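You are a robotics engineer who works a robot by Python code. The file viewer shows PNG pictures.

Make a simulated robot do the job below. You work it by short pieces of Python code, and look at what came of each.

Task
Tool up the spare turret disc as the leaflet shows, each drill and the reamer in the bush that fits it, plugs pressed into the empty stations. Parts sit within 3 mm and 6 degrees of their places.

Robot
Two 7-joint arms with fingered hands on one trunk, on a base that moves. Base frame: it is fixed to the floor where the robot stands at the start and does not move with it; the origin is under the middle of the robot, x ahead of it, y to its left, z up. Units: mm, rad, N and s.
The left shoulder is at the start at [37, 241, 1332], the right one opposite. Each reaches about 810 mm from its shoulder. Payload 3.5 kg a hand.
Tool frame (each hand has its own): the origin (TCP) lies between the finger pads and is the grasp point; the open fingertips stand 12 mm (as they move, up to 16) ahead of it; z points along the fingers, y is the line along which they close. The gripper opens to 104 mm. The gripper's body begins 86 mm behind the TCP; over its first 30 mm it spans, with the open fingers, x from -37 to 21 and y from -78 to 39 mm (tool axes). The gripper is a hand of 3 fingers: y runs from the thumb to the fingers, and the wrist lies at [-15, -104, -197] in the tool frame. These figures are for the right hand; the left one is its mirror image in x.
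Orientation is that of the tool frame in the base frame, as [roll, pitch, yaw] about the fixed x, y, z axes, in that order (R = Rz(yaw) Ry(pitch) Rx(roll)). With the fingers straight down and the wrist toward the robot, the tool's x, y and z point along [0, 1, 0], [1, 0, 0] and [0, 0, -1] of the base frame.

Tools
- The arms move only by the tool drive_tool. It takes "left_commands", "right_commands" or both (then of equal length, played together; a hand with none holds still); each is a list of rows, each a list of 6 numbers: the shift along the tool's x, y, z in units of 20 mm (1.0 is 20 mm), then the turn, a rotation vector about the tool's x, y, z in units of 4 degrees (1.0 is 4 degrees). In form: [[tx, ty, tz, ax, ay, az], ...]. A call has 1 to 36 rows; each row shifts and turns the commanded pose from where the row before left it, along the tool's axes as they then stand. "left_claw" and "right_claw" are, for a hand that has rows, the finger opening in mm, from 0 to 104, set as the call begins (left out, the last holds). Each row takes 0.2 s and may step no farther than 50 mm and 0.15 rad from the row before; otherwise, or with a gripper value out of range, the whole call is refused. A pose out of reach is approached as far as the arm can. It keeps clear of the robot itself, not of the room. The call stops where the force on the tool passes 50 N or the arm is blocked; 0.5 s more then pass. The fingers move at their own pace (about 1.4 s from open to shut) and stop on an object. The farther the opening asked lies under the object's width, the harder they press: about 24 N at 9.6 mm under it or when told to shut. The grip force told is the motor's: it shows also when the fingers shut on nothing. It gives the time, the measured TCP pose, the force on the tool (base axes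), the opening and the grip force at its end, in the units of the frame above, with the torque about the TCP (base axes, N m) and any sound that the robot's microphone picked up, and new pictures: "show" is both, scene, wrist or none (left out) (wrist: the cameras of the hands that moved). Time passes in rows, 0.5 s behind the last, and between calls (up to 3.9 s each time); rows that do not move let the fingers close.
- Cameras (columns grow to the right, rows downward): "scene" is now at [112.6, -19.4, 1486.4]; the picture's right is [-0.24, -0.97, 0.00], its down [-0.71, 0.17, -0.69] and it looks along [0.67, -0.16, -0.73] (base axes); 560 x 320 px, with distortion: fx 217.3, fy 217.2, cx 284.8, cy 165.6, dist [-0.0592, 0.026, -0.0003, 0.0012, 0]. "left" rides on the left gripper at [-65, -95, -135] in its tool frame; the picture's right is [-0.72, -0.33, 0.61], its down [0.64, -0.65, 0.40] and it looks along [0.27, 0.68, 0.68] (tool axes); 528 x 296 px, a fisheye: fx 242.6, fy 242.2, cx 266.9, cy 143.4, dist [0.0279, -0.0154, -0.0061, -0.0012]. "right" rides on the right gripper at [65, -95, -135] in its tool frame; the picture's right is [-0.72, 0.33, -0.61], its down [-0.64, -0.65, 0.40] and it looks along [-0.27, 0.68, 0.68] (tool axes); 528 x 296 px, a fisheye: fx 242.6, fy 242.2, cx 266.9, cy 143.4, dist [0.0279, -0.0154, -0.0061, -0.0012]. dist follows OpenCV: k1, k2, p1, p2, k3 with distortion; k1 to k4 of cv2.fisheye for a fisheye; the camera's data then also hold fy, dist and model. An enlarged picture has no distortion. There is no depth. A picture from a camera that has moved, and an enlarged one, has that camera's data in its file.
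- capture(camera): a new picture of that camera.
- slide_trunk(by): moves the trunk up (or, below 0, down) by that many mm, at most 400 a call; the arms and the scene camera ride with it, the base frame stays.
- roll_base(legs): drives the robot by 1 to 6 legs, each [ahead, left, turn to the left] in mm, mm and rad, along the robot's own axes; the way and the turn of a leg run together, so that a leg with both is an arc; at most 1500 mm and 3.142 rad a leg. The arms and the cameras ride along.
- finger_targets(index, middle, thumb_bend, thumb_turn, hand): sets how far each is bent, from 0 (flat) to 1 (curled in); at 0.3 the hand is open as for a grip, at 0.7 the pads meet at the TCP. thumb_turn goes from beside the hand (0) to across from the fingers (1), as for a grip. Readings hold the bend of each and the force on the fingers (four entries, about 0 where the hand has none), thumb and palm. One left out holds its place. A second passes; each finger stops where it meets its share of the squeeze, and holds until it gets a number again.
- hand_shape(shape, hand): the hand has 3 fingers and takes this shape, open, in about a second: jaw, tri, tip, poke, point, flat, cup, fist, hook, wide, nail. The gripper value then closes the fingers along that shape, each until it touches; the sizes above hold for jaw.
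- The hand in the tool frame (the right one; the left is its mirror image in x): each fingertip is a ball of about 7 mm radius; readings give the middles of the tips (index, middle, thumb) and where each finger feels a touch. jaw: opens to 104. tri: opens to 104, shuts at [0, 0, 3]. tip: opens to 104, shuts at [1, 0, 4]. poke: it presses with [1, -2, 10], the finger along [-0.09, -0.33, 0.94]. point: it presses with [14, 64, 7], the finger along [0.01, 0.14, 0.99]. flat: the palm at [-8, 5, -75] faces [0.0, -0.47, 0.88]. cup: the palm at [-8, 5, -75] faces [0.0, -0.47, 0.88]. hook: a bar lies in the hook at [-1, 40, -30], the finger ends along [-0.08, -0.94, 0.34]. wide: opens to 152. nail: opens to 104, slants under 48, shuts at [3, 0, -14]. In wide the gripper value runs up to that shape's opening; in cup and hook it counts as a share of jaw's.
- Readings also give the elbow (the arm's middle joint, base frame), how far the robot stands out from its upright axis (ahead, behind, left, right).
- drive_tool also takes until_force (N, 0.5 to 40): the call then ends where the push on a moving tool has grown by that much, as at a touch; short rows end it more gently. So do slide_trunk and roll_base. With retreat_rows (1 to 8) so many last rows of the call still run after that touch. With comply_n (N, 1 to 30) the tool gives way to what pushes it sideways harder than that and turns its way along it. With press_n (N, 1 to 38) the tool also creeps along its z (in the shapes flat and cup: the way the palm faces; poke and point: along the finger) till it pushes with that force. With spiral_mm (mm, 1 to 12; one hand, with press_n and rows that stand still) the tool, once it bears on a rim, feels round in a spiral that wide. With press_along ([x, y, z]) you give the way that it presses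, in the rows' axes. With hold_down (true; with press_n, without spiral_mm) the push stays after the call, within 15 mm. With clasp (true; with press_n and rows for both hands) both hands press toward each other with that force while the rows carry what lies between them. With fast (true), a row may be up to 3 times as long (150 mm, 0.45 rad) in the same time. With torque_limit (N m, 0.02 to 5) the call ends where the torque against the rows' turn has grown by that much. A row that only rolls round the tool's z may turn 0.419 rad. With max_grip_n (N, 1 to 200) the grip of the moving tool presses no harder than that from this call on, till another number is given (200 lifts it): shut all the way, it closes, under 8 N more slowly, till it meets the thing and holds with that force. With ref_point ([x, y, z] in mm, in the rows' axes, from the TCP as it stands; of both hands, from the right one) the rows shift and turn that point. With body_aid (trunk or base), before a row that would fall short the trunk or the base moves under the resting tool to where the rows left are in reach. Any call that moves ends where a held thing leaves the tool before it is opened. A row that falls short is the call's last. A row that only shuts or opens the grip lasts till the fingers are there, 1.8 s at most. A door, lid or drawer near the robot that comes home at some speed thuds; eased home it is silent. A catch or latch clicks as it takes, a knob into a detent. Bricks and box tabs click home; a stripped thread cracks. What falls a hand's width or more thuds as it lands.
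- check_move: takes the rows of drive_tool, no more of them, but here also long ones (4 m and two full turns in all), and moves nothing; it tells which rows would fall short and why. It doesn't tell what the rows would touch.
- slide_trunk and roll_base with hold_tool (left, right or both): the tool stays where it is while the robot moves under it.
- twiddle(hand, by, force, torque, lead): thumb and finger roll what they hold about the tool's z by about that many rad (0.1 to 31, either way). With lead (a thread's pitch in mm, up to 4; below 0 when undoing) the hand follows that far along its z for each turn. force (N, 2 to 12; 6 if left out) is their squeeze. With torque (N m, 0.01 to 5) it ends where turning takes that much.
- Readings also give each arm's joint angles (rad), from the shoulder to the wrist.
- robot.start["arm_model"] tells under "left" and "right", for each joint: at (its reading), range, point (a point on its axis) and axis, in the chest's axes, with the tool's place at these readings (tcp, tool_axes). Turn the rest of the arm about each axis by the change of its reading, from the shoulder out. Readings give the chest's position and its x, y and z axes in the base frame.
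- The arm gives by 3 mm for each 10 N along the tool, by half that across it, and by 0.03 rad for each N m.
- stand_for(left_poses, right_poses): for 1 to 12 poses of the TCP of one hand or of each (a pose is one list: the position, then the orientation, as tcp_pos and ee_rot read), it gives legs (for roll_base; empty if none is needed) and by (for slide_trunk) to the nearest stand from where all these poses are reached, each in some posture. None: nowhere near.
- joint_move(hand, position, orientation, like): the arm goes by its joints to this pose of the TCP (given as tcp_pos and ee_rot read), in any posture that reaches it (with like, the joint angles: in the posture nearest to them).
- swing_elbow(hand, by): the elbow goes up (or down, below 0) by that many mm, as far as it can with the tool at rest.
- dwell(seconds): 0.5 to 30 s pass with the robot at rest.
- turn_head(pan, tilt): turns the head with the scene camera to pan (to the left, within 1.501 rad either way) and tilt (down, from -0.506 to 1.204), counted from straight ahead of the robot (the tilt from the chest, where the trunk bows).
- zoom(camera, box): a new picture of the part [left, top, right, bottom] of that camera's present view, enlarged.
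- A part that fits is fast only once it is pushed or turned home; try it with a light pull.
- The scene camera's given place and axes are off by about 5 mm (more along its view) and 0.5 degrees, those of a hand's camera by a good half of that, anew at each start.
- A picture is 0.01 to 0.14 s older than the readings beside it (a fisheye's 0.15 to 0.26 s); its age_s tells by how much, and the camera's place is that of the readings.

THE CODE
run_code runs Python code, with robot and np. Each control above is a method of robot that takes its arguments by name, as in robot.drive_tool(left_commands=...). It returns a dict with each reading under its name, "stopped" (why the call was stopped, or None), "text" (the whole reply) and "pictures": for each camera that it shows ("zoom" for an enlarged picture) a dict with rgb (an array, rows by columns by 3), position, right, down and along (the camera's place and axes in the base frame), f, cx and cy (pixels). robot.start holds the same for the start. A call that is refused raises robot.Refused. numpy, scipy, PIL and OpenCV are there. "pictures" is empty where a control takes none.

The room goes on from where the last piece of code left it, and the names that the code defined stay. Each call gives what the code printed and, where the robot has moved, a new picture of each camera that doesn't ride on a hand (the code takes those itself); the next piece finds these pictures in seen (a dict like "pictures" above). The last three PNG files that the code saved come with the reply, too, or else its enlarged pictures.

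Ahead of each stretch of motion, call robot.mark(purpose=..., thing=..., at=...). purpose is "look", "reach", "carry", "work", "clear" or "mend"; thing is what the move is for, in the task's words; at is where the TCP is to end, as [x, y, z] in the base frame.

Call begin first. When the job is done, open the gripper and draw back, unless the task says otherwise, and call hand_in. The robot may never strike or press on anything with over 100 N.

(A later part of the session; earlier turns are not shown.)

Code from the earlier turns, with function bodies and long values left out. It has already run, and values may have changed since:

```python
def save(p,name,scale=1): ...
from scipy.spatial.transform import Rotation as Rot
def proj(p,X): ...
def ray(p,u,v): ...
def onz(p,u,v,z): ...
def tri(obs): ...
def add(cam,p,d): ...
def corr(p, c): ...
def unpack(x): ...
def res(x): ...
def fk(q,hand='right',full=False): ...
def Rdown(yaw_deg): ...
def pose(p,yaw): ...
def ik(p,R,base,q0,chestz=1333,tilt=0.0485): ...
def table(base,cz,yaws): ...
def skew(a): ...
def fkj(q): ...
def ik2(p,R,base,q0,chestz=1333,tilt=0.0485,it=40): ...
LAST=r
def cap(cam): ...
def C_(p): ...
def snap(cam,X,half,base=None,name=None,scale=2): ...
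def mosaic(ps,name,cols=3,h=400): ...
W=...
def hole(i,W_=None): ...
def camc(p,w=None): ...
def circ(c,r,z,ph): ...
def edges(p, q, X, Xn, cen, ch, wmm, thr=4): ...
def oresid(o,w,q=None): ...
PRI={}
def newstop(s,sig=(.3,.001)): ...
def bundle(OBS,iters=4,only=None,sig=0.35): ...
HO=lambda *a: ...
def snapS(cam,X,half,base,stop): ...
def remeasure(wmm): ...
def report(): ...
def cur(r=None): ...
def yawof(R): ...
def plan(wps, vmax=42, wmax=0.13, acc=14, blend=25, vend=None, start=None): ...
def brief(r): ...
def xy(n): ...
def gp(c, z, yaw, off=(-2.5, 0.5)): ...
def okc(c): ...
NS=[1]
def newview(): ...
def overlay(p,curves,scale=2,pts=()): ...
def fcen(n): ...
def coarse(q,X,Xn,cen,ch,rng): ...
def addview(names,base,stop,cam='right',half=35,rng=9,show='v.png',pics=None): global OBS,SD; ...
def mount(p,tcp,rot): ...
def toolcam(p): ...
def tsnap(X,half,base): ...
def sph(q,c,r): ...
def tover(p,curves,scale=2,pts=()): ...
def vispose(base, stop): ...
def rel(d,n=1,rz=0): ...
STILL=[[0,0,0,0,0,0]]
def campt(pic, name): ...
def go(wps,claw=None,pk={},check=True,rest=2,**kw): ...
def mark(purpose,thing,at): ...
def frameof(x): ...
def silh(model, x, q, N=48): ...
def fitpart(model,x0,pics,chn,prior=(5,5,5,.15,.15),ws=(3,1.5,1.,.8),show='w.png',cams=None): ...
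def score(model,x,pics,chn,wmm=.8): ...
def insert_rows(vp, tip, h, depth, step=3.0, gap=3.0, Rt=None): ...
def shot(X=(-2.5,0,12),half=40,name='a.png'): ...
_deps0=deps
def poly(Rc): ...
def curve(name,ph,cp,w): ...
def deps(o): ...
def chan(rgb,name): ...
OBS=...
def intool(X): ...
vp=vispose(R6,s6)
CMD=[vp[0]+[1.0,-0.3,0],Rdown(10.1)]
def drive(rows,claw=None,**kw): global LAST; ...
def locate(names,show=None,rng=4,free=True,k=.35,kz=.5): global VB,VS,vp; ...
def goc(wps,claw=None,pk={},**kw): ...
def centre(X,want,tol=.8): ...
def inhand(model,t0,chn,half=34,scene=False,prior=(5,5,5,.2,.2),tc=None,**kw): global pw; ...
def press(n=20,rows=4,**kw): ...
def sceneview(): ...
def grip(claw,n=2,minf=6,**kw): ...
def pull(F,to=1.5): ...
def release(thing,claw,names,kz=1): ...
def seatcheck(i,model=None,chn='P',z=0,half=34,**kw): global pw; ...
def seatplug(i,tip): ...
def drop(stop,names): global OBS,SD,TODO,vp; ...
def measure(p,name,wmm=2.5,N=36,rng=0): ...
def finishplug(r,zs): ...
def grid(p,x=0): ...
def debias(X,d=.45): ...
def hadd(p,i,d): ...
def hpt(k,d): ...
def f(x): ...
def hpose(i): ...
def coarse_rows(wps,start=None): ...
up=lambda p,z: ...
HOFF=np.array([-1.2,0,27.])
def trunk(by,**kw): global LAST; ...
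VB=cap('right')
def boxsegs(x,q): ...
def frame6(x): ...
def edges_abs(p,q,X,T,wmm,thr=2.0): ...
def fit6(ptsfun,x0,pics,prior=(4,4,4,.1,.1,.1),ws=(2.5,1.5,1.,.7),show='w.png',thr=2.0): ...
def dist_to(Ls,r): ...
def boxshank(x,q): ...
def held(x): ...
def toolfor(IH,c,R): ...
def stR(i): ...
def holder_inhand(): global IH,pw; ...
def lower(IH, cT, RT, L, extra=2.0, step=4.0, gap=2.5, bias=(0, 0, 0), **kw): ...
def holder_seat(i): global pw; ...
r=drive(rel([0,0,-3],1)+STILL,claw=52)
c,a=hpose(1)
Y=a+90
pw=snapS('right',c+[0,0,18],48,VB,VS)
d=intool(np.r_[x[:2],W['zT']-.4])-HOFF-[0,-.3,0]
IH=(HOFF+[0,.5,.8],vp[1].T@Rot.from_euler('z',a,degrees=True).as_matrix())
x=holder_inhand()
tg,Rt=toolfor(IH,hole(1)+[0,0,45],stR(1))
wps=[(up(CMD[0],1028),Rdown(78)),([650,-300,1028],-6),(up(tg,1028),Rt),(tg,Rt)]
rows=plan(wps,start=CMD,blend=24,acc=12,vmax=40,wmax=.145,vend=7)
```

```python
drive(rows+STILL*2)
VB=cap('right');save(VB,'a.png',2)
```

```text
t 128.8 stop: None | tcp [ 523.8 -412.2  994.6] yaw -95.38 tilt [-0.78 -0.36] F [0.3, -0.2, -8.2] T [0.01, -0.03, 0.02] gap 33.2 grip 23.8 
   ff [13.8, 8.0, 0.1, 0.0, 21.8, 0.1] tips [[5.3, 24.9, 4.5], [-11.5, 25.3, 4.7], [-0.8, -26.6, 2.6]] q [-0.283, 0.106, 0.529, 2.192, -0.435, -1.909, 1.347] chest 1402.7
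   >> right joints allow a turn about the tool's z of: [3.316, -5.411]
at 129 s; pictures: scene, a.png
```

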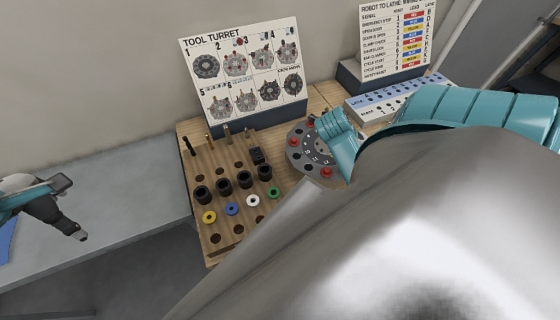

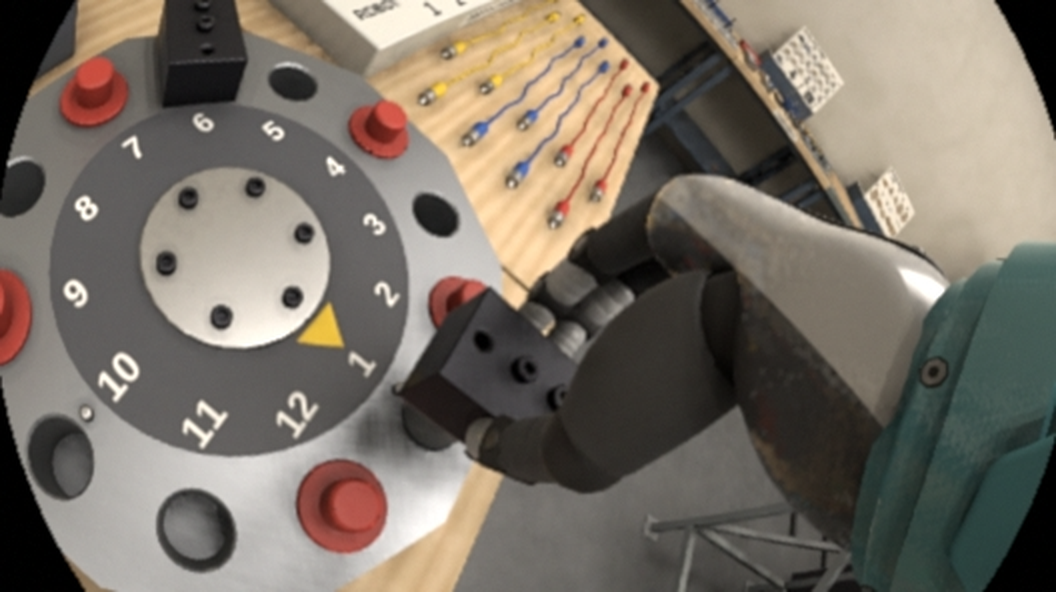

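```python
locate(HO(3,5,10,11)+['ring'])
IH0=IH;x=holder_inhand();c,R=frame6(x);print(IH0[0],np.degrees(Rot.from_matrix(IH[1]@IH0[1].T).as_rotvec()));print(hole(1)-(c+R@[0,0,-40]),np.degrees(Rot.from_matrix(stR(1)@R.T).as_rotvec()))
save(pw,'a.png',2)
```

```text
{'h3': (27, 0.08), 'h5': (28, 0.09), 'h10': (28, 0.2), 'h11': (26, 0.83), 'ring': (90, 0.18)}
vis [ 523.72 -413.27  994.17] yaw -95.38 [-0.62 -0.24] read [ 523.8 -412.2  994.6] vis-cmd [ 0.58  0.7  -0.53] [-0.07 -0.28  0.2 ]
fit [ 523.56 -413.81  966.41] tilt,yaw [ -0.26  -1.86 174.92] sd [0.16 0.26 0.4 ] [0.25 0.23 0.3 ] n [101] med 0.09
in tool [ 0.18  0.41 27.76]
[-0.44  0.28 27.23] [-0.07  1.59 -0.82]
[-2.68 -0.36 -3.89] [ 0.28  1.85 -1.03]
at 129 s; pictures: w.png, a.png
```

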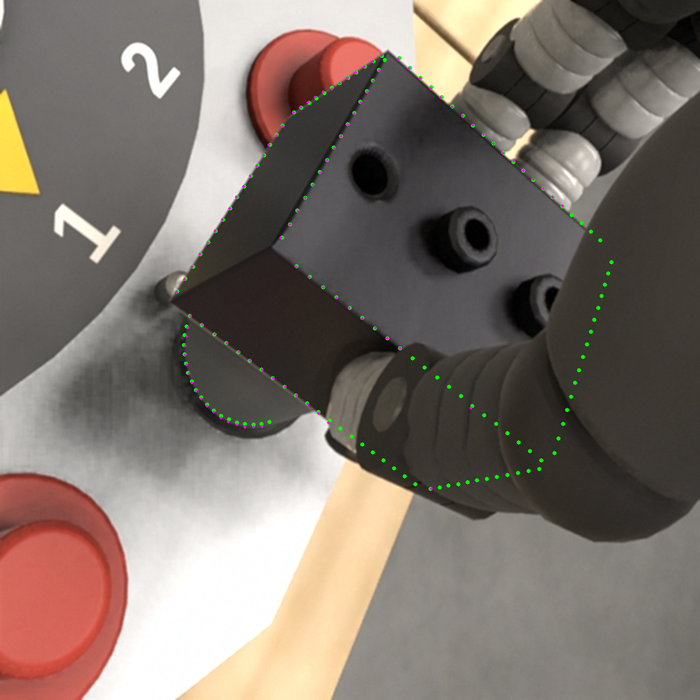

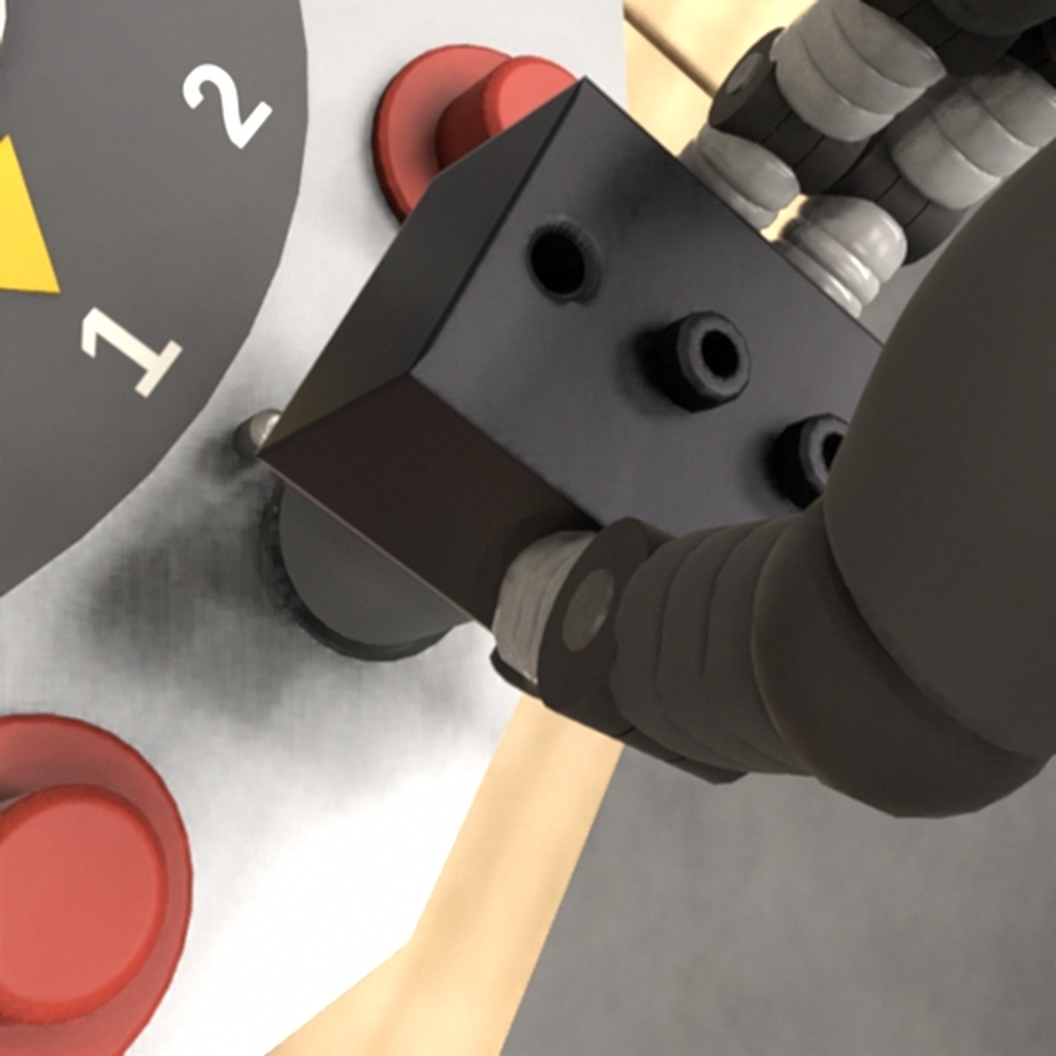

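```python
W['zQ']=.55;PRI['zQ']=(.55,.2)
_curve2=curve
def curve(name,ph,cp,w):
    if name[0]=='Q':
        c=hole(int(name[1:]),w);near=(np.cos(ph)*(cp[0]-c[0])+np.sin(ph)*(cp[1]-c[1]))>w['rP']
        return circ(c,w['rP'],c[2]+w['zQ']+np.where(near,0,w['hP']),ph)
    return _curve2(name,ph,cp,w)
_deps2=deps
def deps(o):
    if o['name'][0]=='Q': return [k for k in _deps0(dict(o,name='h1')) if k!='rh']+['zQ','rP','hP']
    return _deps2(o)
_chan1=chan
def chan(rgb,name): return _chan1(rgb,'P' if name[0]=='Q' else name)
_fcen0=fcen
def fcen(n): return hole(int(n[1:]))+[0,0,3] if n[0]=='Q' else _fcen0(n)
_measure2=measure
def measure(p,name,wmm=2.5,N=36,rng=0):
    o=_measure2(p,name,wmm,N,rng)
    if o and name[0]=='Q':
        cp=p['position'];X=curve(name,o['ph'],cp,W);c=hole(int(name[1:]));k=np.ones(len(X),bool)
        for z in np.linspace(3,18.5,8):
            t=(c[2]+z-X[:,2])/(cp[2]-X[:,2]);k&=np.linalg.norm((X+(cp-X)*t[:,None])[:,:2]-c[:2],axis=1)>12.5
        for f in('ph','ob','n','sc','d'): o[f]=o[f][k]
        if k.sum()<6: return None
    return o
drop(VS,HO(10,11));addview(['Q12','Q4','Q7'],VB,VS,rng=2,show='v.png');vp=vispose(VB,VS);print(vp[0],[(o['name'],round(float(np.median(np.abs(oresid(o,W)))),2)) for o in OBS if o['p']['stop']==VS],W['zQ'])
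x=holder_inhand();c,R=frame6(x);print(hole(1)-(c+R@[0,0,-40]),np.degrees(Rot.from_matrix(stR(1)@R.T).as_rotvec()))
```

```text
{'Q12': (36, 0.12), 'Q4': (28, 0.12), 'Q7': (28, 0.06)}
[ 523.57 -412.97  994.54] [('h3', 0.09), ('h5', 0.07), ('ring', 0.07), ('Q12', 0.12), ('Q4', 0.12), ('Q7', 0.06)] 0.6090386646954581
fit [ 523.31 -413.33  966.97] tilt,yaw [ -0.04  -1.62 175.05] sd [0.18 0.27 0.41] [0.25 0.28 0.35] n [101] med 0.11
in tool [ 0.07  0.23 27.57]
[-2.31 -1.08 -4.42] [ 0.05  1.62 -1.16]
at 129 s; pictures: v.png, w.png
```

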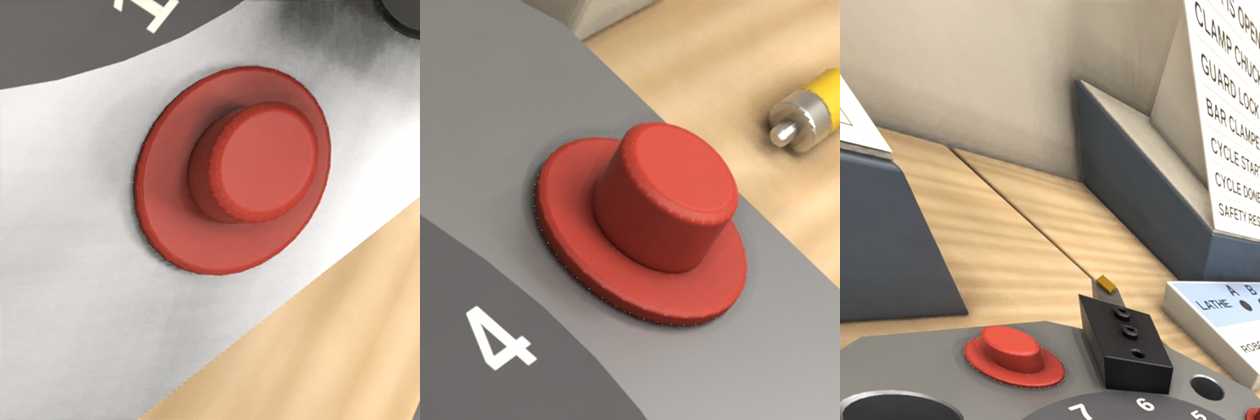

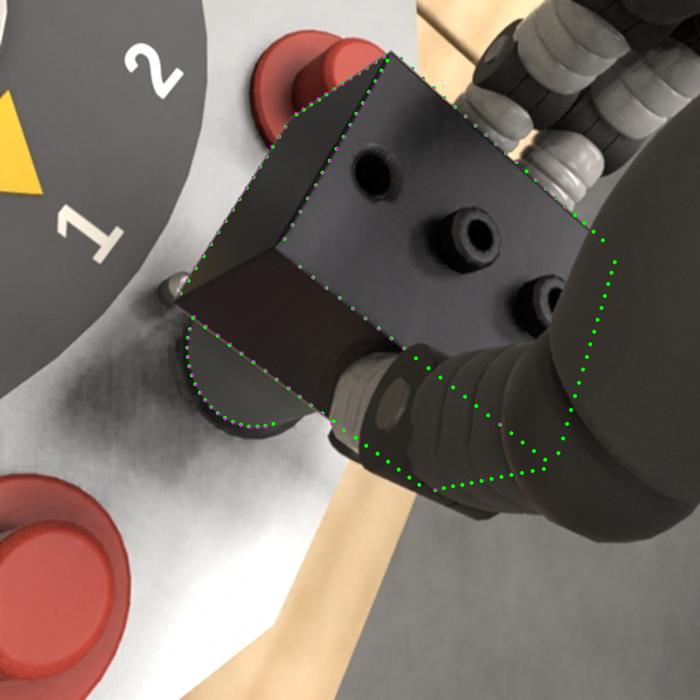

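```python
r,zs=lower(IH,hole(1),stR(1)@Rot.from_euler('z',.4,degrees=True).as_matrix(),40,extra=6,bias=(0,.25,0),until_force=10)
b,p=shot((-1,0,28),58)
```

```text
t 132.7 stop: stopped in row 16 (right hand): the force on the tool changed by as much as was asked; the commanded pose now lies on the row's line, as far along as the tool got | tcp [ 523.6 -416.5  949.7] yaw -96.28 tilt [-2.   -0.33] F [-1.7, 0.0, -4.4] T [0.07, 0.0, 0.03] gap 33.6 grip 23.8 
   ff [14.1, 8.7, 0.1, 0.0, 22.5, 0.0] tips [[6.4, 23.7, 3.7], [-11.5, 25.3, 4.7], [-0.8, -26.6, 2.6]] q [-0.279, 0.073, 0.518, 2.042, -0.457, -1.785, 1.41] chest 1402.7
   >> right joints allow a turn about the tool's z of: [3.142, -1.745]
   >> stopped in row 16 (right hand): the force on the tool changed by as much as was asked; the commanded pose now lies on the row's line, as far along as the tool got
above seat -0.4149613957648626
at 133 s; pictures: scene, a.png
```

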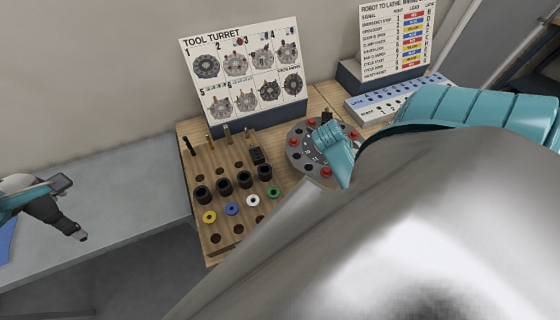

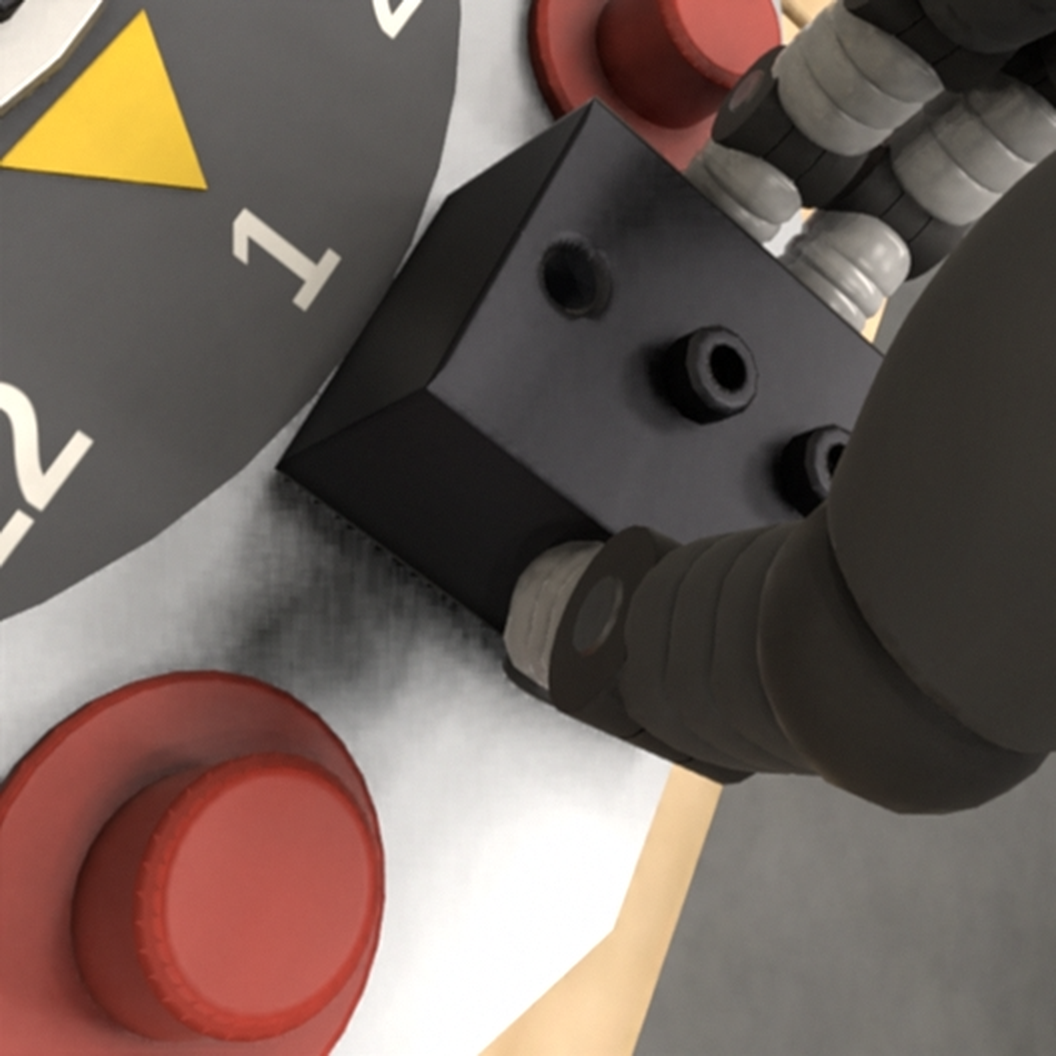

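```python
release('turning tool holder',52,['h3','Q12','Q4','ring']);holder_seat(1)
c,a=hpose(2);c[2]=W['zT'];Y=a-90;tg=gp(c,c[2]+HOFF[2],Y,(-1.2,-.3));mark('reach','turning tool holder',tg)
wps=[(up(CMD[0],1000),Y),(up(tg,995),Y),(up(tg,935),Y)]
print(robot.check_move(right_commands=coarse_rows(wps+[(tg,Y),(up(tg,1000),Y),([700,-250,1028],-50),(up(hole(10),1025),-6),(up(hole(10),944),-6)]))['text'])
```

```text
t 134.9 stop: None | tcp [ 523.7 -416.6  949.9] yaw -96.22 tilt [-2.07 -0.44] F [-0.3, -0.6, -0.5] T [-0.05, -0.01, 0.01] gap 51.1 grip 0.0 
   ff [0.1, 0.0, 0.0, 0.1, 0.0, 0.1] tips [[6.4, 32.7, 3.9], [-12.7, 33.3, 3.6], [-0.6, -34.1, 3.3]] q [-0.279, 0.073, 0.517, 2.04, -0.459, -1.785, 1.408] chest 1402.3
   >> right joints allow a turn about the tool's z of: [3.142, -1.745]
{'h3': (29, 0.15), 'Q12': (30, 0.11), 'Q4': (28, 0.12), 'ring': (85, 0.08)}
vis [ 523.4  -414.79  950.06] yaw -96.23 [-1.96 -0.58] read [ 523.7 -416.6  949.9] vis-cmd [ 0.62 -0.23  2.19] [-0.47 -0.51  0.08]
fit [ 522.36 -414.76  922.14] tilt,yaw [ -0.24  -0.73 174.22] sd [0.21 0.38 0.56] [0.31 0.23 0.3 ] n [87] med 0.07
seat [ 0.24 -0.41 -0.46] yaw err 0.3281555426624863
every row is in reach
right fingertips at the last pose, as now bent (base frame): [[688.0, -306.0, 939.0], [686.0, -323.0, 939.0], [621.0, -304.0, 940.0]]
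at 135 s; pictures: scene, w.png
```

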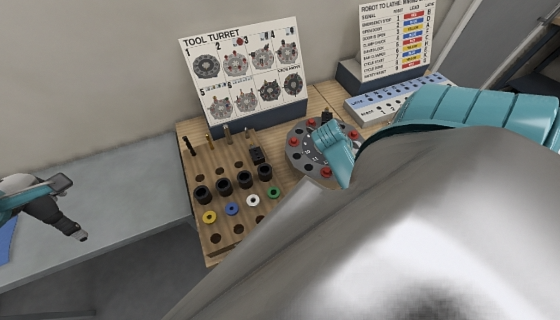

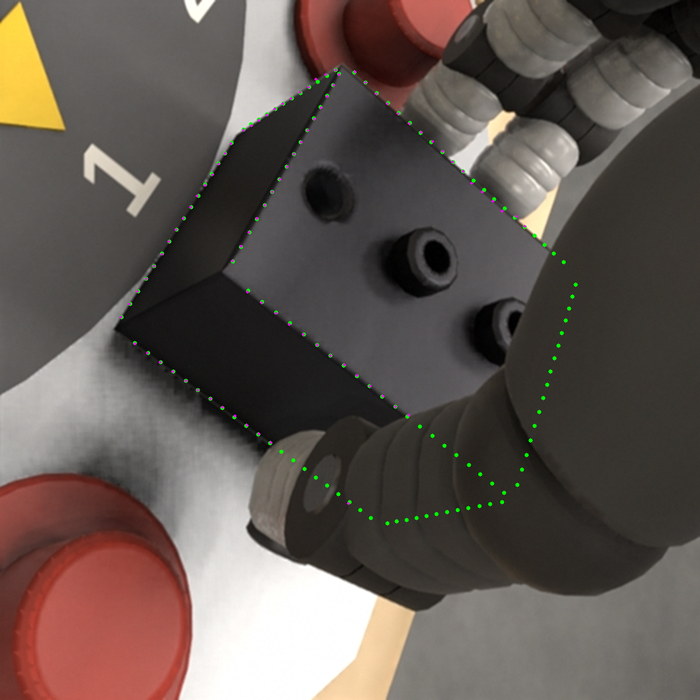

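```python
tg=gp(c,c[2]+HOFF[2]-.4,Y,(-2.0,-.3))
goc([(up(CMD[0],1000),Y),(up(tg,995),Y),(tg,Y)],claw=56,pk=dict(blend=28))
print(LAST['right_elbow'])
locate(['Q9','Q7','h8','h10'],show='v.png')
pw=snapS('right',c+[0,0,18],52,VB,VS);x=fit6(boxsegs,np.r_[c,0,0,np.radians(a)],[pw]);print(x[:3]-c,intool(x[:3]));save(VB,'a.png',2)
```

```text
16 rows
t 138.2 stop: None | tcp [ 744.  -189.8  912.8] yaw -95.79 tilt [0.17 0.02] F [0.6, 0.9, 0.0] T [0.03, 0.02, 0.02] gap 55.4 grip 0.0 
   ff [0.0, 0.0, 0.1, 0.0, 0.0, 0.0] tips [[6.3, 34.7, 4.0], [-11.2, 34.1, 4.1], [0.5, -35.6, 2.2]] q [0.576, -0.03, 0.119, 0.942, -0.695, -1.712, 1.904] chest 1402.4
   >> right joints allow a turn about the tool's z of: [0.349, -3.665]
[474.5, -153.0, 1160.3]
{'Q9': (14, 0.08), 'Q7': (28, 0.18), 'h8': (27, 0.12)}
vis [ 743.47 -189.9   913.3 ] yaw -95.82 [ 0.28 -0.05] read [ 744.  -189.8  912.8] vis-cmd [ 0.9  -0.59 -0.45] [-0.05 -0.28  0.2 ]
fit [ 740.39 -190.35  885.24] tilt,yaw [ 0.12 -1.49 -6.04] sd [0.26 0.37 0.5 ] [0.32 0.35 0.36] n [65] med 0.08
[-0.22 -1.54 -1.91] [-3.16  0.75 28.04]
at 138 s; pictures: scene, v.png, w.png, a.png
```

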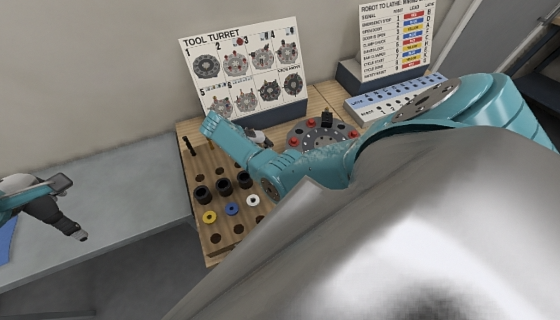

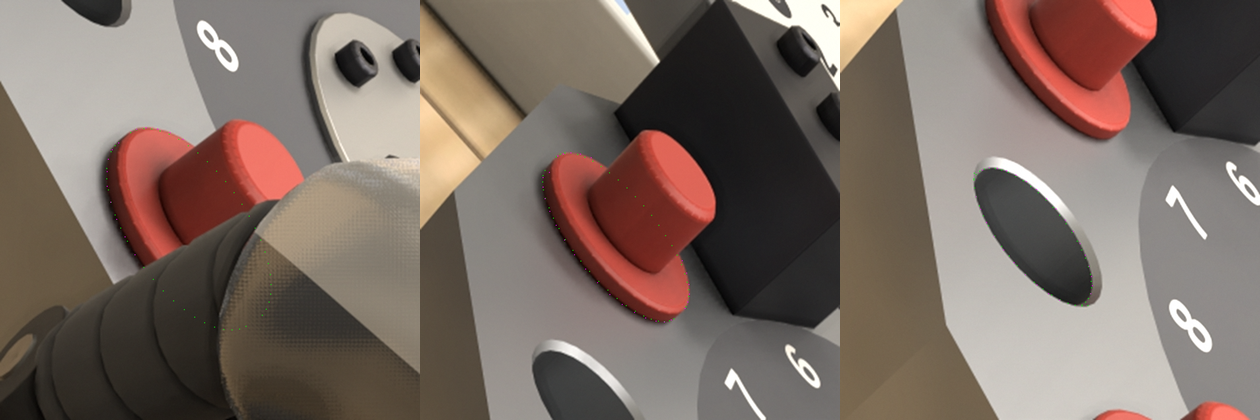

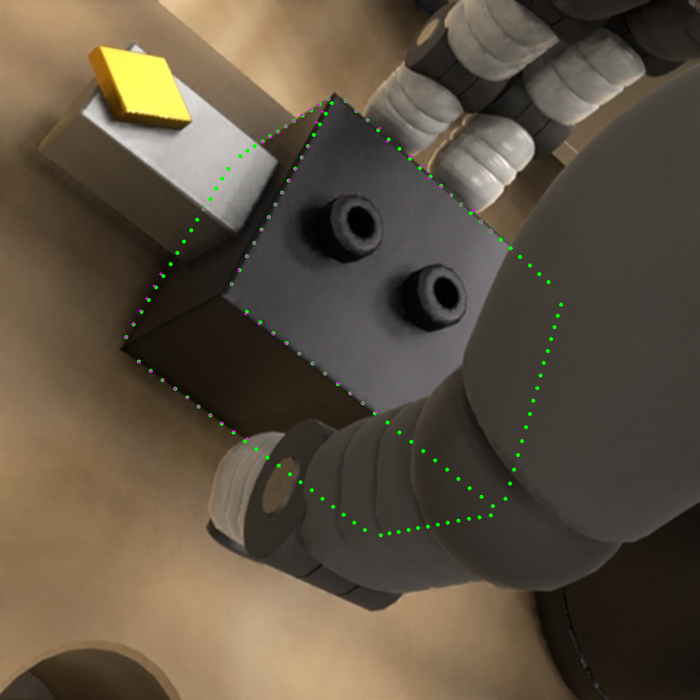

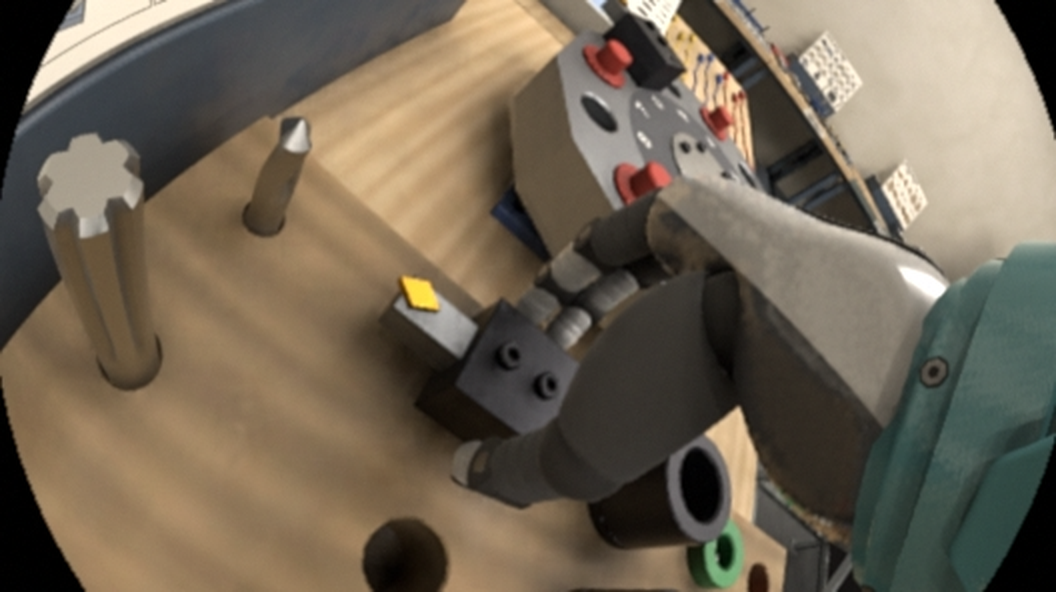

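```python
x=fit6(boxsegs,np.r_[c,0,0,np.radians(a)],[pw],prior=(3,3,.3,.001,.001,.01),show=None);cc_,Rc=frame6(x);q=camc(pw);print(intool(cc_))
def back(u,v,axis,val,q=q,s=1056/700):
    d=Rc.T@ray(q,u*s/2-.25,v*s/2-.25);o=Rc.T@(q['position']-cc_);return o+d*(val-o[axis])/d[axis]
print(back(238,233,0,26),back(277,162,0,26),back(176,263,0,26))
print(back(85,107,1,8),back(38,148,1,8),back(132,44,1,-8))
tc_=[snapS('right',[860,-130,930],55,VB,VS),snapS('right',[852,-202,912],35,VB,VS)]
```

```text
fit [ 739.85 -190.07  886.37] tilt,yaw [-0.   -0.   -5.51] sd [0.19 0.3  0.48] [0.06 0.06 0.35] n [62] med 0.07
[-3.72  0.53 26.91]
[26.    5.73 23.01] [26.   -9.54 22.7 ] [26.    3.24  0.5 ]
[56.07  8.   27.97] [56.37  8.   11.48] [55.91 -8.   24.87]
at 138 s; pictures: 485_zoom.png, 486_zoom.png
```

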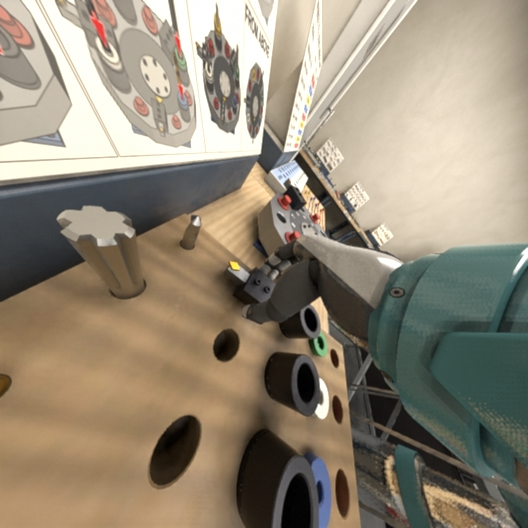

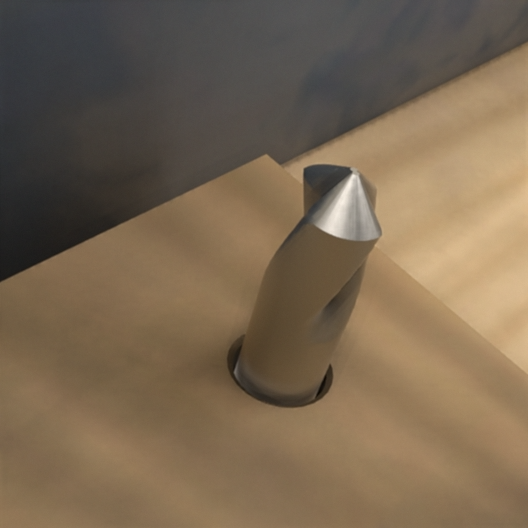

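```python
_boxsegs0=boxsegs
def boxsegs(x,q):
    S=_boxsegs0(x,q);c,R=frame6(x);cp=R.T@(q['position']-c);k=np.ones(len(S),bool)
    for t in np.linspace(.002,.4,120):
        Y=S[:,:3]+(cp-S[:,:3])*t;k&=~((Y[:,0]>26.2)&(Y[:,0]<59)&(np.abs(Y[:,1])<9.5)&(Y[:,2]>7)&(Y[:,2]<28))
    return S[k]
x=fit6(boxsegs,np.r_[c,0,0,np.radians(a)],[pw],prior=(3,3,.3,.002,.002,.01),show=None);print(intool(x[:3]))
centre(x[:3],(-2.3,-.3,26.8))
assert grip(0,minf=12)
mark('carry','turning tool holder',gp(hole(10),W['zD']+27,Y+90,HOFF[:2]))
IH=(np.array([-2.3,.3,27.6]),Rdown(Y).T@Rot.from_euler('z',a,degrees=True).as_matrix())
tg,Rt=toolfor(IH,hole(10)+[0,0,46],stR(10));print(tg,yawof(Rt))
goc([(up(CMD[0],1000),CMD[1]),(up(CMD[0]+[-15,-20,0],1028),Y+18),(up(tg,1028),Rt),(tg,Rt)],pk=dict(blend=20,acc=6,vmax=32,vend=7))
locate(['Q9','Q12','h11','h8','ring'],show='v.png');x=holder_inhand();save(VB,'a.png',2)
```

```text
fit [ 740.49 -190.4   885.22] tilt,yaw [ 0.01 -1.62 -5.94] sd [0.3  0.32 0.5 ] [0.11 0.43 0.32] n [63] med 0.08
[-3.05  0.8  28.06]
off [-0.75  1.1   1.26]
t 138.8 stop: None | tcp [ 742.4 -190.4  911.4] yaw -95.79 tilt [0.17 0.02] F [0.9, 0.7, -0.4] T [-0.03, 0.03, -0.01] gap 55.4 grip 0.1 
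   ff [0.0, 0.0, 0.0, 0.1, 0.1, 0.0] tips [[6.3, 34.7, 4.0], [-11.2, 34.1, 4.1], [0.5, -35.6, 2.2]] q [0.572, -0.028, 0.12, 0.944, -0.695, -1.709, 1.904] chest 1402.4
   >> right joints allow a turn about the tool's z of: [0.349, -3.665]
t 140.3 stop: None | tcp [ 742.5 -190.4  911. ] yaw -95.79 tilt [ 0.28 -0.06] F [0.7, -1.4, -0.3] T [0.02, 0.06, 0.06] gap 33.9 grip 23.9 
   ff [15.8, 7.9, 0.1, 0.0, 23.0, 0.0] tips [[5.6, 23.8, 4.2], [-10.5, 24.3, 3.8], [0.0, -27.7, 3.0]] q [0.572, -0.028, 0.119, 0.942, -0.695, -1.707, 1.904] chest 1402.4
   >> right joints allow a turn about the tool's z of: [0.349, -3.665]
touch [[6.1, 19.7, 4.1], [-10.6, 20.1, 4.0], [-0.1, -21.5, 3.0]]
[ 654.29 -305.3   996.22] -6.108682820702198
22 rows
t 144.7 stop: None | tcp [ 654.2 -304.3  993.7] yaw -6.06 tilt [ 0.02 -0.12] F [0.4, -0.2, -8.9] T [0.04, -0.02, 0.03] gap 31.7 grip 23.5 
   ff [14.5, 7.7, 0.0, 0.1, 22.2, 0.0] tips [[7.8, 24.4, 4.2], [-10.5, 24.3, 3.8], [0.0, -27.7, 3.0]] q [-0.351, 0.483, 0.323, 2.108, 0.3, -1.227, 0.443] chest 1404.4
   >> right joints allow a turn about the tool's z of: [3.84, -3.84]
{'h11': (27, 0.05), 'ring': (37, 0.08)}
vis [ 654.36 -305.89  994.89] yaw -6.17 [ 0.03 -0.09] read [ 654.2 -304.3  993.7] vis-cmd [ 0.07 -0.59 -1.33] [-0.09 -0.03 -0.06]
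fit [ 653.25 -308.28  968.11] tilt,yaw [ 0.93 -0.28 83.98] sd [0.28 0.17 0.44] [0.14 0.2  0.32] n [80] med 0.05
in tool [-2.45 -0.87 26.79]
at 145 s; pictures: scene, v.png, w.png, a.png
```

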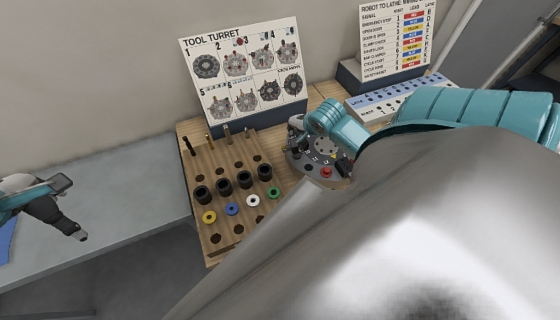

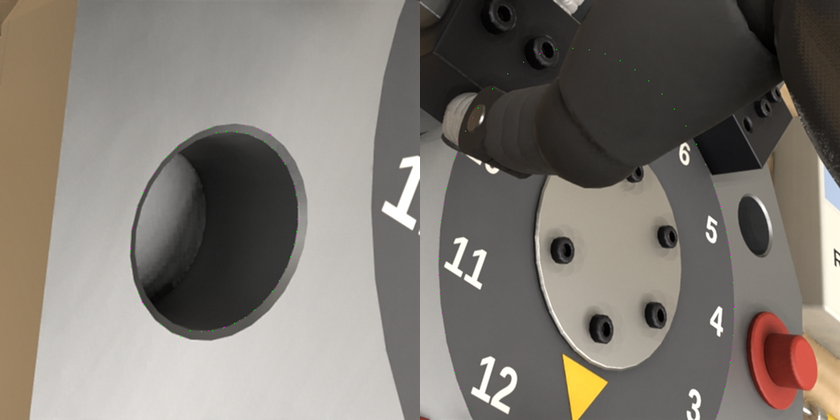

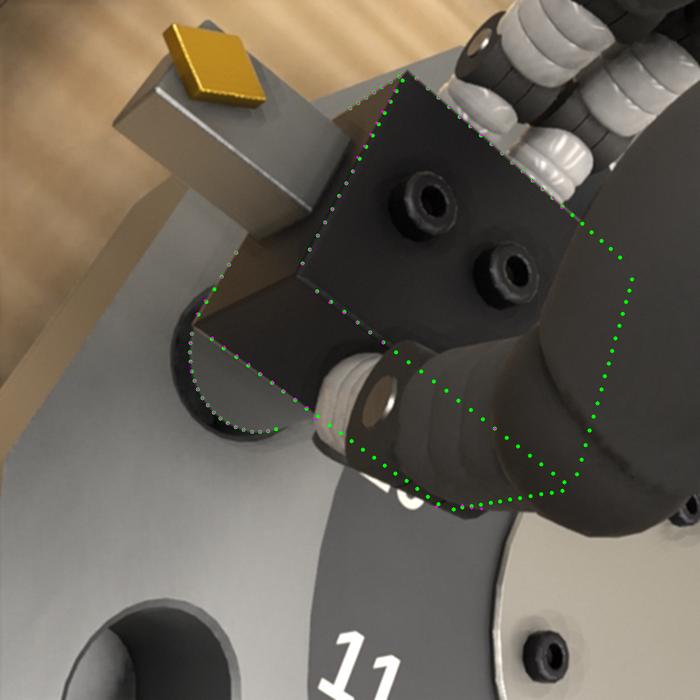

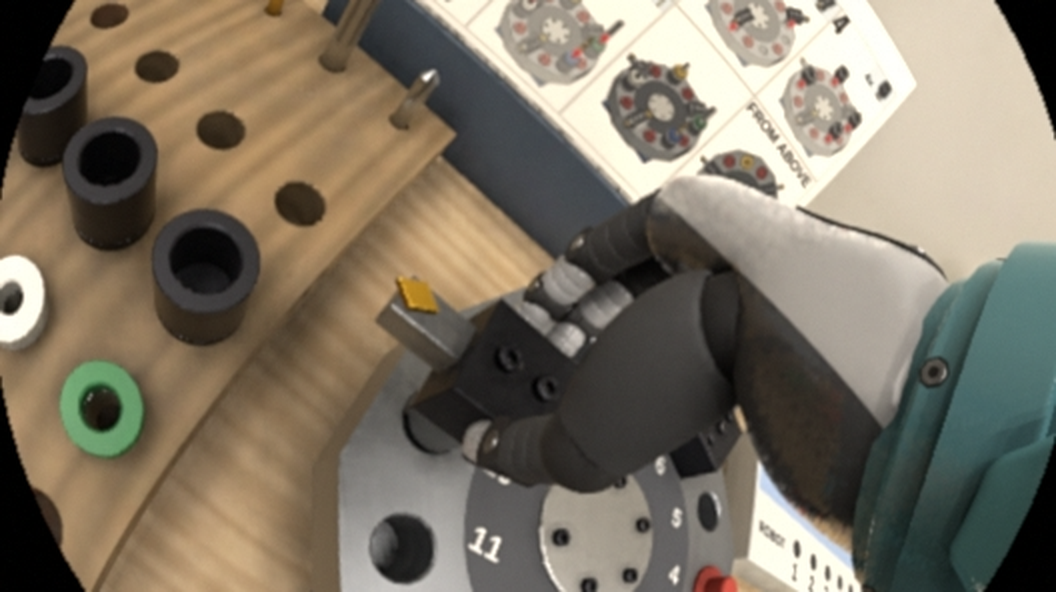

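```python
addview(['Bg','S4','S4i','h5'],VB,VS,rng=2,show=None);vp=vispose(VB,VS);print(vp[0])
x=fit6(boxshank,x,[pw],show=None);c,R=frame6(x);print(hole(10)-(c+R@[0,0,-40]),np.degrees(Rot.from_matrix(stR(10)@R.T).as_rotvec()))
Sx=cap('scene');NS[0]+=1;ss='s%d'%NS[0];newstop(ss,(1,.0012));addview(['h11','Q12','Bg','Bw','S4','S4i','ring'],Sx,ss,cam='scene',rng=3,show=None)
ps_=snapS('scene',c+[0,0,-3],60,Sx,ss)
x2=fit6(boxshank,x,[pw,ps_],ws=(1.5,1,.7));c,R=frame6(x2);print(hole(10)-(c+R@[0,0,-40]),np.degrees(Rot.from_matrix(stR(10)@R.T).as_rotvec()))
```

```text
{'Bg': (36, 0.12), 'S4': (18, 0.07), 'S4i': (36, 0.14), 'h5': (29, 0.12)}
[ 654.26 -305.6   995.21]
fit [ 653.17 -307.98  968.42] tilt,yaw [ 0.95 -0.26 84.12] sd [0.28 0.17 0.44] [0.14 0.2  0.32] n [80] med 0.04
[ 0.99 -0.33 -5.78] [-0.95  0.26 -0.23]
{'h11': (27, 0.04), 'Q12': (29, 0.06), 'Bg': (36, 0.07), 'Bw': (34, 0.06), 'S4': (18, 0.05), 'S4i': (36, 0.14), 'ring': (43, 0.04)}
fit [ 653.84 -307.61  967.79] tilt,yaw [ 0.81 -0.71 84.12] sd [0.23 0.17 0.36] [0.16 0.13 0.26] n [63, 111] med 0.09
[ 0.01 -0.6  -5.16] [-0.81  0.71 -0.23]
at 145 s; pictures: w.png
```

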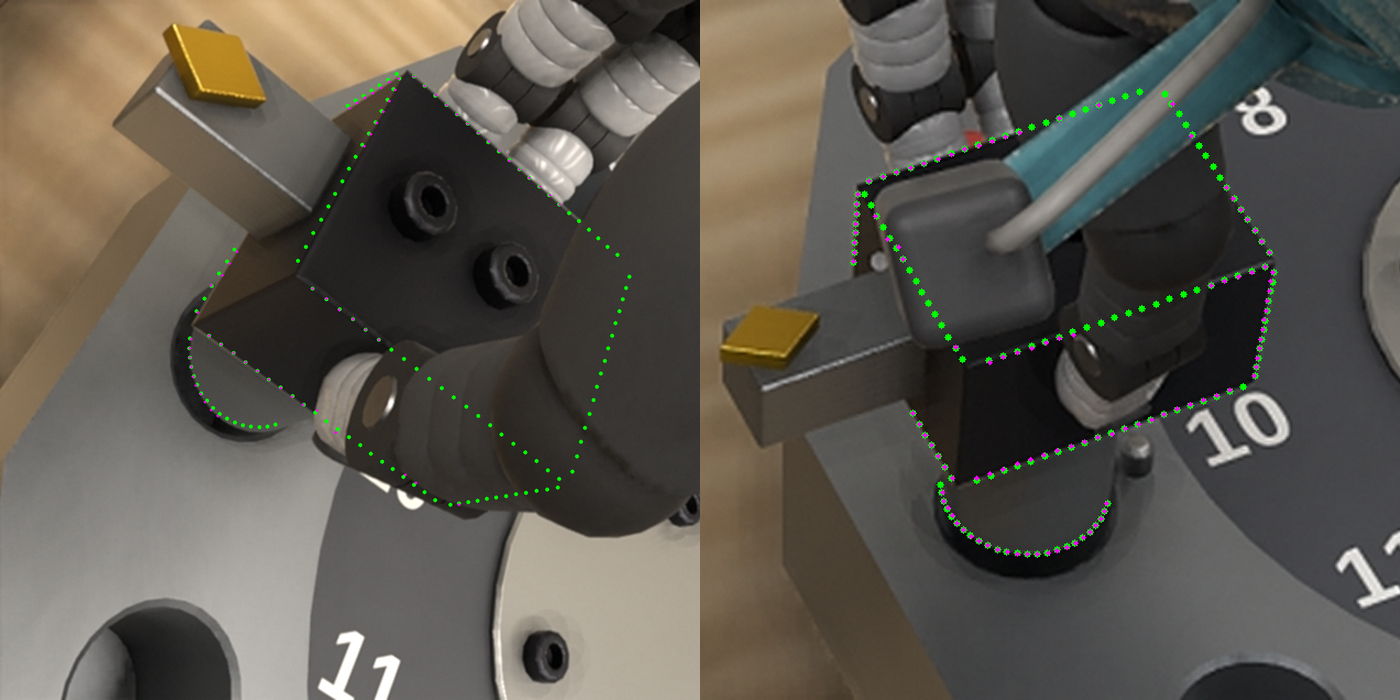

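```python
IH=held((x+x2)/2)
r,zs=lower(IH,hole(10),stR(10),40,extra=6,until_force=10)
if cur()[0][2]-zs<2.5:
    release('turning tool holder',54,['h11','Bg','S4','ring']);holder_seat(10)
else: shot((-1,0,28),58)
```

```text
t 148.8 stop: stopped in row 16 (right hand): the force on the tool changed by as much as was asked; the commanded pose now lies on the row's line, as far along as the tool got | tcp [ 655.4 -304.4  948.5] yaw -6.52 tilt [-0.4 -0.7] F [-0.6, 0.1, -4.0] T [-0.02, -0.03, 0.0] gap 31.4 grip 24.4 
   ff [14.8, 8.2, 0.0, 0.0, 24.0, 0.0] tips [[4.7, 23.1, 4.0], [-10.5, 23.7, 3.4], [0.0, -27.7, 3.0]] q [-0.335, 0.436, 0.264, 1.97, 0.227, -1.1, 0.435] chest 1402.7
   >> right joints allow a turn about the tool's z of: [3.665, -3.665]
   >> stopped in row 16 (right hand): the force on the tool changed by as much as was asked; the commanded pose now lies on the row's line, as far along as the tool got
above seat -1.2029303147282917
t 150.8 stop: None | tcp [ 655.4 -304.7  948.8] yaw -6.64 tilt [-0.4 -0.7] F [-0.9, -0.6, -0.6] T [0.0, 0.04, 0.01] gap 53.8 grip 0.1 
   ff [0.0, 0.0, 0.1, 0.0, 0.1, 0.0] tips [[6.2, 34.3, 3.6], [-11.2, 35.1, 3.7], [0.9, -34.6, 3.1]] q [-0.335, 0.436, 0.264, 1.97, 0.229, -1.1, 0.435] chest 1402.7
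   >> right joints allow a turn about the tool's z of: [3.665, -3.665]
{'h11': (28, 0.06), 'Bg': (34, 0.06), 'S4': (18, 0.02), 'ring': (37, 0.03)}
vis [ 656.36 -304.92  949.23] yaw -6.56 [-0.28 -0.74] read [ 655.4 -304.7  948.8] vis-cmd [ 0.97 -0.03  1.32] [ 0.15 -0.21 -0.21]
fit [ 654.96 -307.51  921.96] tilt,yaw [  0.19  -0.22 442.25] sd [0.27 0.2  0.38] [0.31 0.25 0.31] n [66] med 0.05
seat [ 0.6   0.14 -0.66] yaw err -1.6437840130074004
at 151 s; pictures: scene, w.png
```

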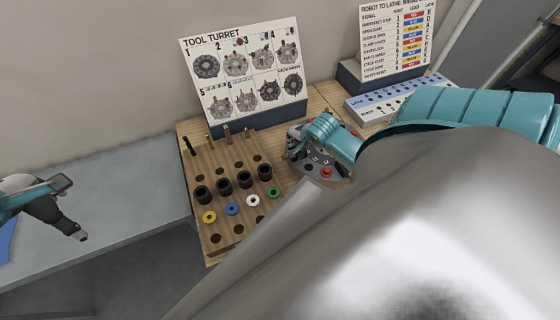

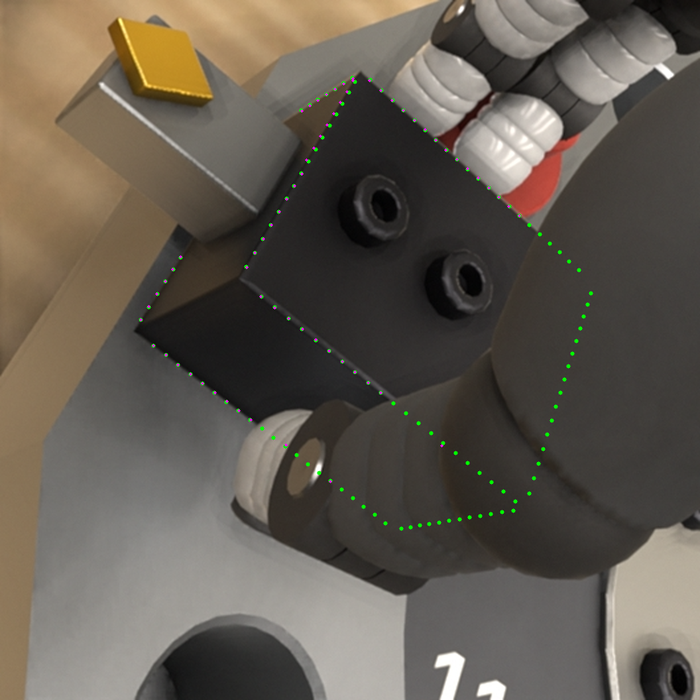

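```python
SOFF=np.array([-1.2,.2,39.])
def sxy(n): return np.r_[xy(n),W['zT']]
def trips(lst,zpick,ztr,zpl,Y0):
    seq=[(up(CMD[0],ztr),yawof(CMD[1]))]
    for n,i,Y in lst: seq+=[(up(sxy(n),ztr-30),Y0),(up(sxy(n),zpick),Y0),(up(sxy(n),ztr),Y0),(up(hole(i),ztr),Y),(up(hole(i),zpl),Y),(up(hole(i),ztr-30),Y)]
    return seq
for Y11 in(-60,70):
    seq=trips([('S1',5,-25),('S2',3,-25),('S3',8,-10),('S4',11,Y11)],926,1056,956,-4)
    print(robot.check_move(right_commands=coarse_rows(seq[:13]))['text'].split('\n')[0]);print(robot.check_move(right_commands=coarse_rows(seq[:1]+seq[13:]))['text'].split('\n')[0])
```

```text
every row is in reach
every row is in reach
every row is in reach
every row is in reach
at 151 s; pictures: scene
```

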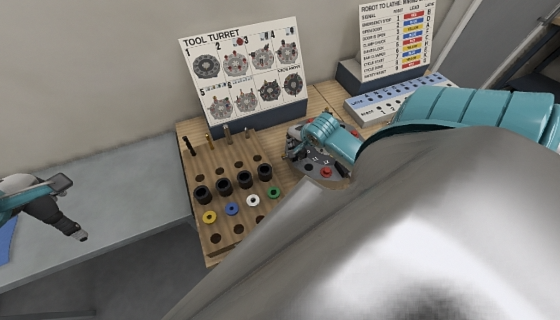

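```python
def revpts(model,circles):
    def fun(x,q):
        x5=x[:5];S=silh(model,x5,q)[:,:6];c,R=frameof(x5);cp=R.T@(q['position']-c);a=np.arctan2(cp[1],cp[0]);out=[S]
        for r,z,a0,a1 in circles:
            ph=a+np.radians(np.arange(a0,a1+.1,10.));out.append(np.c_[circ([0,0],r,z,ph),-np.sin(ph),np.cos(ph),0*ph])
        return np.concatenate(out)
    return fun
def fitrev(fun,x0,pics,prior=(4,4,4,.1,.1),**kw):
    return fit6(fun,np.r_[x0[:5],0],pics,prior=tuple(prior)+(1e-4,),**kw)[:5]
Y0=-4;tg=gp(sxy('S4'),W['zT']+SOFF[2],Y0,SOFF[:2]);mark('reach','sleeve',tg)
goc([(up(CMD[0],995),-6),(up(tg,990),Y0),(tg,Y0)],claw=63,pk=dict(blend=26))
locate(['S4','S4i','S3','S3i','Bg','Bw'],show='v.png');print(intool(sxy('S4')))
pw=snapS('right',sxy('S4')+[0,0,24],45,VB,VS);save(pw,'a.png',2)
```

```text
11 rows
t 153.0 stop: None | tcp [ 655.1 -178.6  924. ] yaw -4.11 tilt [ 0.08 -0.18] F [-0.3, -0.9, 0.6] T [0.01, 0.01, 0.01] gap 63.6 grip 0.0 
   ff [0.0, 0.0, 0.0, 0.0, 0.0, 0.0] tips [[5.8, 38.2, 3.9], [-11.6, 38.4, 4.3], [-0.1, -39.5, 3.4]] q [-0.188, 0.257, -0.031, 1.939, -0.093, -1.15, 0.569] chest 1402.8
   >> right joints allow a turn about the tool's z of: [0.524, -4.014]
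{'S4': (9, 0.16), 'S4i': (28, 0.14), 'S3': (18, 0.16), 'S3i': (36, 0.1), 'Bg': (32, 0.06), 'Bw': (36, 0.04)}
vis [ 655.15 -178.85  924.57] yaw -4.06 [ 0.21 -0.22] read [ 655.1 -178.6  924. ] vis-cmd [ 0.4  -0.2  -1.53] [-0.22 -0.21 -0.06]
[-0.92 -0.36 37.52]
at 153 s; pictures: scene, v.png, a.png
```

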